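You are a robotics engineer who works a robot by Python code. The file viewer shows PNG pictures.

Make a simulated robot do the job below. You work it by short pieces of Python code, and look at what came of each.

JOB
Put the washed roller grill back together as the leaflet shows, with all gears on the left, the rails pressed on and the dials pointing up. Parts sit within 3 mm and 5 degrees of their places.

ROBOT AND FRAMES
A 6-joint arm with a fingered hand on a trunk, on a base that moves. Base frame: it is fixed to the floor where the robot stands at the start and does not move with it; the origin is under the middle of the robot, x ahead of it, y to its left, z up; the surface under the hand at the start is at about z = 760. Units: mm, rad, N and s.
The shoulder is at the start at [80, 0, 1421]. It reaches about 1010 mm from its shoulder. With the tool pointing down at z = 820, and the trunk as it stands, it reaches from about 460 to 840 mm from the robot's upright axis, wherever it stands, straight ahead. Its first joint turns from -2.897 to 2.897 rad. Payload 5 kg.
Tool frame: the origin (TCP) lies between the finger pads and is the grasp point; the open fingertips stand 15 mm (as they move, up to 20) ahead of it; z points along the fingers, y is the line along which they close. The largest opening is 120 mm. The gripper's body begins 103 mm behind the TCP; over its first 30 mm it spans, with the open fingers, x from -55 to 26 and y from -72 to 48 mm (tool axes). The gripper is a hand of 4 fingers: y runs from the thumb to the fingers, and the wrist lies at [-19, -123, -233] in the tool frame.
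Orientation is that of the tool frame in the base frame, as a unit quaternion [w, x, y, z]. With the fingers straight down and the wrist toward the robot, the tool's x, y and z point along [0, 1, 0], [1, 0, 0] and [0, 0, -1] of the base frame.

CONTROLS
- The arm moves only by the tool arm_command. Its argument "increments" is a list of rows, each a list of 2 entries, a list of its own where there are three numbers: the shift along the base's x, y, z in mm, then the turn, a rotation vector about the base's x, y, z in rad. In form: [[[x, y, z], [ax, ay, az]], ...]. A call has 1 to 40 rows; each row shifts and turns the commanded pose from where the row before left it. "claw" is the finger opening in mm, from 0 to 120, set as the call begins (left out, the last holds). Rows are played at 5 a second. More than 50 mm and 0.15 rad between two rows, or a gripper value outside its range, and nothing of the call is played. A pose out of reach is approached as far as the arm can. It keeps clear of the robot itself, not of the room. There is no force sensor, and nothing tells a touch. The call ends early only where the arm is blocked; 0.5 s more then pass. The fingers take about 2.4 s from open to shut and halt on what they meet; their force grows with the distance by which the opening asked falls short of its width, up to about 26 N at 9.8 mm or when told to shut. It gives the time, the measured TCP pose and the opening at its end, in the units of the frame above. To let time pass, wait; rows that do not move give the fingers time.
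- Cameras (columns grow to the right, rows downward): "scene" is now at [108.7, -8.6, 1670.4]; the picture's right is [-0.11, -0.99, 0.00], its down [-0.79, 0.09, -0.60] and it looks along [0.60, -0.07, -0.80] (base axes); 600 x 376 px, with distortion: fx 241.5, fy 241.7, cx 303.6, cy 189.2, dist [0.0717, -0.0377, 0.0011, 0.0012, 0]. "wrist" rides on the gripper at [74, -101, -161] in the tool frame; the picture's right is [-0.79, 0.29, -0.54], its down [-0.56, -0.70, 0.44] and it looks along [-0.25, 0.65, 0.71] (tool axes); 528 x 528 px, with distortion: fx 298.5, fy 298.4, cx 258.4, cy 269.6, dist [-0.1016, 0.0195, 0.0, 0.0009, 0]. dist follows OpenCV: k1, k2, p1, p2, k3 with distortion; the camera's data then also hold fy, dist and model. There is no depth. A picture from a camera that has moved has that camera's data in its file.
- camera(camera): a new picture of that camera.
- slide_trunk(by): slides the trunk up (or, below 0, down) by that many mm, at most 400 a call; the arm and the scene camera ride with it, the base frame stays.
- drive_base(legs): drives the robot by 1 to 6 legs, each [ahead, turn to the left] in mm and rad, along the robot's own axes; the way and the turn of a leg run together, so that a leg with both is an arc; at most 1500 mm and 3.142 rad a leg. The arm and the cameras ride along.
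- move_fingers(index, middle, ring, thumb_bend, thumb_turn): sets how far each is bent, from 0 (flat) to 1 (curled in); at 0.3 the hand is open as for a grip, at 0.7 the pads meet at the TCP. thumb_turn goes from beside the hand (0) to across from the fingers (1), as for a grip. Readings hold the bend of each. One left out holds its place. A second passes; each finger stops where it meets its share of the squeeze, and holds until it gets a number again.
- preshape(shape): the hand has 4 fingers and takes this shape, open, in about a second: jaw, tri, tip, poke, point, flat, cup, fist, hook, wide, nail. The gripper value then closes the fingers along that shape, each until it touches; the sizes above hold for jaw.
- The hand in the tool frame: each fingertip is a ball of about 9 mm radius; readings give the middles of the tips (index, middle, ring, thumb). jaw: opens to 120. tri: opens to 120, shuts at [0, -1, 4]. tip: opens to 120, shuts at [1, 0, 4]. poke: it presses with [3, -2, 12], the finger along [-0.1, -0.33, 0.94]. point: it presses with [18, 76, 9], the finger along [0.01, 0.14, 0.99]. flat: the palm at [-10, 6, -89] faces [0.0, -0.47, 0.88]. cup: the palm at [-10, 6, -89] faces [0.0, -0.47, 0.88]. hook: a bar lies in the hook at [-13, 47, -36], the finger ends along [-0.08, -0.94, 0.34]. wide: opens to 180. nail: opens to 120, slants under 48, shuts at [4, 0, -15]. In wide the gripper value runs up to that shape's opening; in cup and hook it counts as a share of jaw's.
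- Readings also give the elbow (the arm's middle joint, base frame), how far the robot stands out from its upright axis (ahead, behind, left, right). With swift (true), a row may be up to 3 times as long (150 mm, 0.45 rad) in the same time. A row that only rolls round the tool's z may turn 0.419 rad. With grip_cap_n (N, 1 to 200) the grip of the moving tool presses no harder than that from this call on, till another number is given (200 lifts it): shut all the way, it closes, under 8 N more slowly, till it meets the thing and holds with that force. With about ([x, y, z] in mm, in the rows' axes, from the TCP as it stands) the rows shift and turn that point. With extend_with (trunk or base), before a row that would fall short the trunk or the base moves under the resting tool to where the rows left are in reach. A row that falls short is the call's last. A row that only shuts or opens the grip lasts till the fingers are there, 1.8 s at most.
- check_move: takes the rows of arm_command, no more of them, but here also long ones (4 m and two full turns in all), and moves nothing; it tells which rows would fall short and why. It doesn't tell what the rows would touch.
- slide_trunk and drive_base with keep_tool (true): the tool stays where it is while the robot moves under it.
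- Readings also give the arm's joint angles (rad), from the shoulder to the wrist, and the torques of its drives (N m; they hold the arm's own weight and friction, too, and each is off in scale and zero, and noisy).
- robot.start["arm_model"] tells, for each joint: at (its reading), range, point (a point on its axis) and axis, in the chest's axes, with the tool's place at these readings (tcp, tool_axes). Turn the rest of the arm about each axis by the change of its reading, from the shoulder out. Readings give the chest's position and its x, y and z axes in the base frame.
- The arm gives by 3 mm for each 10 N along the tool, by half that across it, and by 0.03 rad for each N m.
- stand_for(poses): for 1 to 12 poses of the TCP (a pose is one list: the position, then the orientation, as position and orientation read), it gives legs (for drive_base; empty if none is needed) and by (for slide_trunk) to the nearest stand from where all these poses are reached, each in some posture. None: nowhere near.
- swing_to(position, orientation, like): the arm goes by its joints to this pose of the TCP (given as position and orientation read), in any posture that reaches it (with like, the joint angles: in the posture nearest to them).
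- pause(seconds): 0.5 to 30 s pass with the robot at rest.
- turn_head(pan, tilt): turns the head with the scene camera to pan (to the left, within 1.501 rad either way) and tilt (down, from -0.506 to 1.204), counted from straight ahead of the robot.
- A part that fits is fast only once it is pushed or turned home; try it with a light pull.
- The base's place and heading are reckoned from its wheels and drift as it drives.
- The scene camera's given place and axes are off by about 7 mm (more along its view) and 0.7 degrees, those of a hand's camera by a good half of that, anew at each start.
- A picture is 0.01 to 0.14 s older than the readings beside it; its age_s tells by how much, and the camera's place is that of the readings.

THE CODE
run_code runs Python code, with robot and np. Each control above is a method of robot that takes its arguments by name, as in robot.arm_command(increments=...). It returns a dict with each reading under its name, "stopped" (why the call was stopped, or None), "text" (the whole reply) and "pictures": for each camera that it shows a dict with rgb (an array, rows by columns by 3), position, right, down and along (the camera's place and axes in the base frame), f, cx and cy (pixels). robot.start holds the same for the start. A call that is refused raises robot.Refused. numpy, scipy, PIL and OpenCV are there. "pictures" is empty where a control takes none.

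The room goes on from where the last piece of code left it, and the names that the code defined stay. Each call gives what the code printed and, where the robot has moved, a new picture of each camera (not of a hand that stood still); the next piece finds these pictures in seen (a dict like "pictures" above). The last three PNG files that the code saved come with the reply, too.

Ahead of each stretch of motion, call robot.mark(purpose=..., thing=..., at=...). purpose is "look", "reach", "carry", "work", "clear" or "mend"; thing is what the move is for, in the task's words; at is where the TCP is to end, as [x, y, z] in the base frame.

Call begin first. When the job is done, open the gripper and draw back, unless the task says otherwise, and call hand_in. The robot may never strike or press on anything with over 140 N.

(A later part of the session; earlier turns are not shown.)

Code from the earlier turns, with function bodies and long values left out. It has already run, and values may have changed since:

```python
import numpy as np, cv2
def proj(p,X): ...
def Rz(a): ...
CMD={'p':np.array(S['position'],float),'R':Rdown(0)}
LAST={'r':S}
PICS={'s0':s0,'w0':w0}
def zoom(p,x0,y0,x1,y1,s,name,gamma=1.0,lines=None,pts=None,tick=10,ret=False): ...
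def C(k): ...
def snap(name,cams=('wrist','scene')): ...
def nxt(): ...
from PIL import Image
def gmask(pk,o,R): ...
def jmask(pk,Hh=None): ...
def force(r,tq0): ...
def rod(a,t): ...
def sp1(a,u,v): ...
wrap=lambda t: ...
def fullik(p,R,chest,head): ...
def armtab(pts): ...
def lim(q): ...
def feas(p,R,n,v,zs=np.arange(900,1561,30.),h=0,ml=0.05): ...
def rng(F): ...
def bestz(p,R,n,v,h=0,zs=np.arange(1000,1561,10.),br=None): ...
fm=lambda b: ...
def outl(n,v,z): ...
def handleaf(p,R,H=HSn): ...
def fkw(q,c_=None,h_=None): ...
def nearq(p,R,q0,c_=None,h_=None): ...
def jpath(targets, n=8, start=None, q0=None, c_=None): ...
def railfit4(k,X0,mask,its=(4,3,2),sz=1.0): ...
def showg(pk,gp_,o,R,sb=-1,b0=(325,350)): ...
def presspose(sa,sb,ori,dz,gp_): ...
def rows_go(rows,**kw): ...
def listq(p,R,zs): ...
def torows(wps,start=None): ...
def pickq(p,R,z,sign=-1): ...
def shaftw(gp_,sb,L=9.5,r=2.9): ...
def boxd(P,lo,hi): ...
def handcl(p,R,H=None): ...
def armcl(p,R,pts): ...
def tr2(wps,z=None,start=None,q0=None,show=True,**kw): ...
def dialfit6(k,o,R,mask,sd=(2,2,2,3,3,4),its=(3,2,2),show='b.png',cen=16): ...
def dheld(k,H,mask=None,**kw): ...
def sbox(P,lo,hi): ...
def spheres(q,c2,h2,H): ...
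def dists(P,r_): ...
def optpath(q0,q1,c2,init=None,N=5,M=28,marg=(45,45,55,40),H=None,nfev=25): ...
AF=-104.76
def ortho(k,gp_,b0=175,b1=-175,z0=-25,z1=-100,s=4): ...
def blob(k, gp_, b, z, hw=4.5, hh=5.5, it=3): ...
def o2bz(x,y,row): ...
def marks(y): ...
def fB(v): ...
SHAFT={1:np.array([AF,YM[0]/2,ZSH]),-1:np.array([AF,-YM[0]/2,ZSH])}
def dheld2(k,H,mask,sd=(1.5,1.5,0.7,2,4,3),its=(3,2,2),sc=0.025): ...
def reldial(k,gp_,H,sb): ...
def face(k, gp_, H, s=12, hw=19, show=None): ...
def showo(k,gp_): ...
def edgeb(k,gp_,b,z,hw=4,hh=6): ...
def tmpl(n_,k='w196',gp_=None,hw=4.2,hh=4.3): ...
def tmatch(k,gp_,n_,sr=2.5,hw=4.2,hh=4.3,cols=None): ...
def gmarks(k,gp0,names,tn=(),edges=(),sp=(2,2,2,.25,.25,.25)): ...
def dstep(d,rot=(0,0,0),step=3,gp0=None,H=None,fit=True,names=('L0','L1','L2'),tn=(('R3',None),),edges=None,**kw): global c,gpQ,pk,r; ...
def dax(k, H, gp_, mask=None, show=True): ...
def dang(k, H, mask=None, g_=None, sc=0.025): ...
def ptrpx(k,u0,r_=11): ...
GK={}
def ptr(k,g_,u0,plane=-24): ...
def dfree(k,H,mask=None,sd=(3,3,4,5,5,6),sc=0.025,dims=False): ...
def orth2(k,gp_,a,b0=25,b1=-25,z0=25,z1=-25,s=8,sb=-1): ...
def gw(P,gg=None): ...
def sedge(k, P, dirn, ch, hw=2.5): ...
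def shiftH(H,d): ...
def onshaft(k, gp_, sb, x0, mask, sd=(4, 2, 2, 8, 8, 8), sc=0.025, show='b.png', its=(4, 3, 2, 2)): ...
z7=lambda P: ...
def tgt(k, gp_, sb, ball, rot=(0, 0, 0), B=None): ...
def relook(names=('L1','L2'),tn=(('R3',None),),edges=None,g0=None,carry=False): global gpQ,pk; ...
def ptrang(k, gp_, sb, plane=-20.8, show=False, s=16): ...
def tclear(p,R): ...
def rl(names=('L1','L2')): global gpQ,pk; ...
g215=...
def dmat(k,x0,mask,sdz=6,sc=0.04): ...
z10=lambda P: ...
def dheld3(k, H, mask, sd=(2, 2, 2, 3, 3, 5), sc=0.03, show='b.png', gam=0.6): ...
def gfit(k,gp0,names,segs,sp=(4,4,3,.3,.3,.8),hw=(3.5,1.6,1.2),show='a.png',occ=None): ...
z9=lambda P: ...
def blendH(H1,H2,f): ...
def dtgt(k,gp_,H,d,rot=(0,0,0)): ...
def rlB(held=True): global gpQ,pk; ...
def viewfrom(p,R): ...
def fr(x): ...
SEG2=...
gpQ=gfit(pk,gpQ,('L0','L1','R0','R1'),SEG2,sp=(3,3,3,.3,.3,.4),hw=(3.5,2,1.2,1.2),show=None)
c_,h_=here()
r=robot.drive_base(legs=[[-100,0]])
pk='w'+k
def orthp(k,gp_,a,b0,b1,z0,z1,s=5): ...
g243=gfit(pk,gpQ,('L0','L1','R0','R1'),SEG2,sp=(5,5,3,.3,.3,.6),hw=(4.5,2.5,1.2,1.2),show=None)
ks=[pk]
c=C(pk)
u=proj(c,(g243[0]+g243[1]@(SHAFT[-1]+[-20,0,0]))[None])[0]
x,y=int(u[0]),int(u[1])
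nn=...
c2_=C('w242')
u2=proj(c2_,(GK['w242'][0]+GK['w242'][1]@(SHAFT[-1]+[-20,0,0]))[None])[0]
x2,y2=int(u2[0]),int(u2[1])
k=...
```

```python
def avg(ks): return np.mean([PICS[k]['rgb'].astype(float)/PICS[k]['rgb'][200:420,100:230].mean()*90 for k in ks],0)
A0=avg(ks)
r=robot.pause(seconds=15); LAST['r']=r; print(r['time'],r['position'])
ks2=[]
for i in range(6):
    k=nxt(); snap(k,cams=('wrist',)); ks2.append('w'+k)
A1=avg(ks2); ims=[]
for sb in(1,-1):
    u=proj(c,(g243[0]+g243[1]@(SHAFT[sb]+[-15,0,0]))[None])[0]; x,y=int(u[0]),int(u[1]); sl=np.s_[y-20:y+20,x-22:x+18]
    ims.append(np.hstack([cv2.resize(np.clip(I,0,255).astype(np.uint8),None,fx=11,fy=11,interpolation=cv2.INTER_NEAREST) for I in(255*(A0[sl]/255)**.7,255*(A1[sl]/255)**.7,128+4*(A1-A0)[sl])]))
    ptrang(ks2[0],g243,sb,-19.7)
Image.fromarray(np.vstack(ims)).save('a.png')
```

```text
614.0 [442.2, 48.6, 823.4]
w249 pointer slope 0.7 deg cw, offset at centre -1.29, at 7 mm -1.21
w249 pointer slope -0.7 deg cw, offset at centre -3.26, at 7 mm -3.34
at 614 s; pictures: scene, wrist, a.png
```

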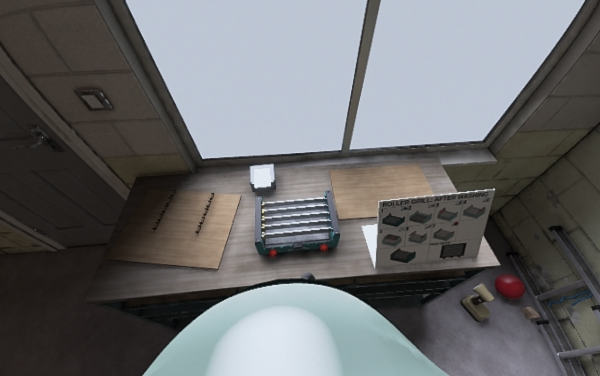

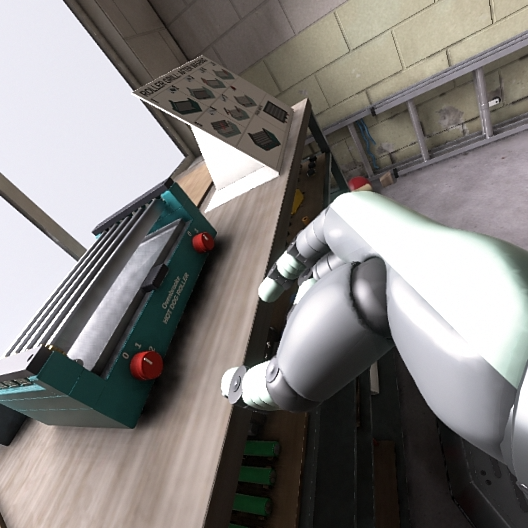

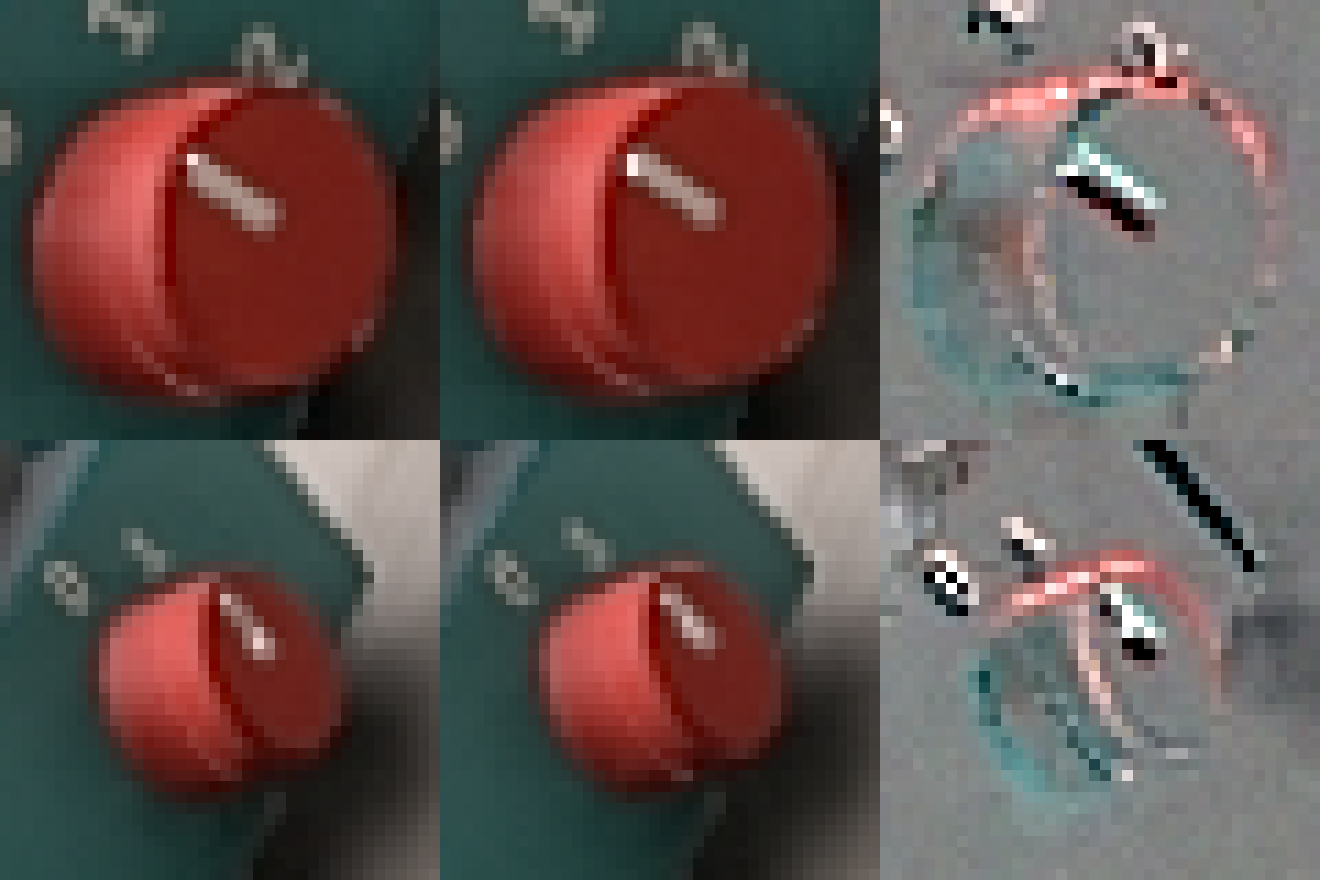

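Request:
hand_in()

```text
Handed in.
```

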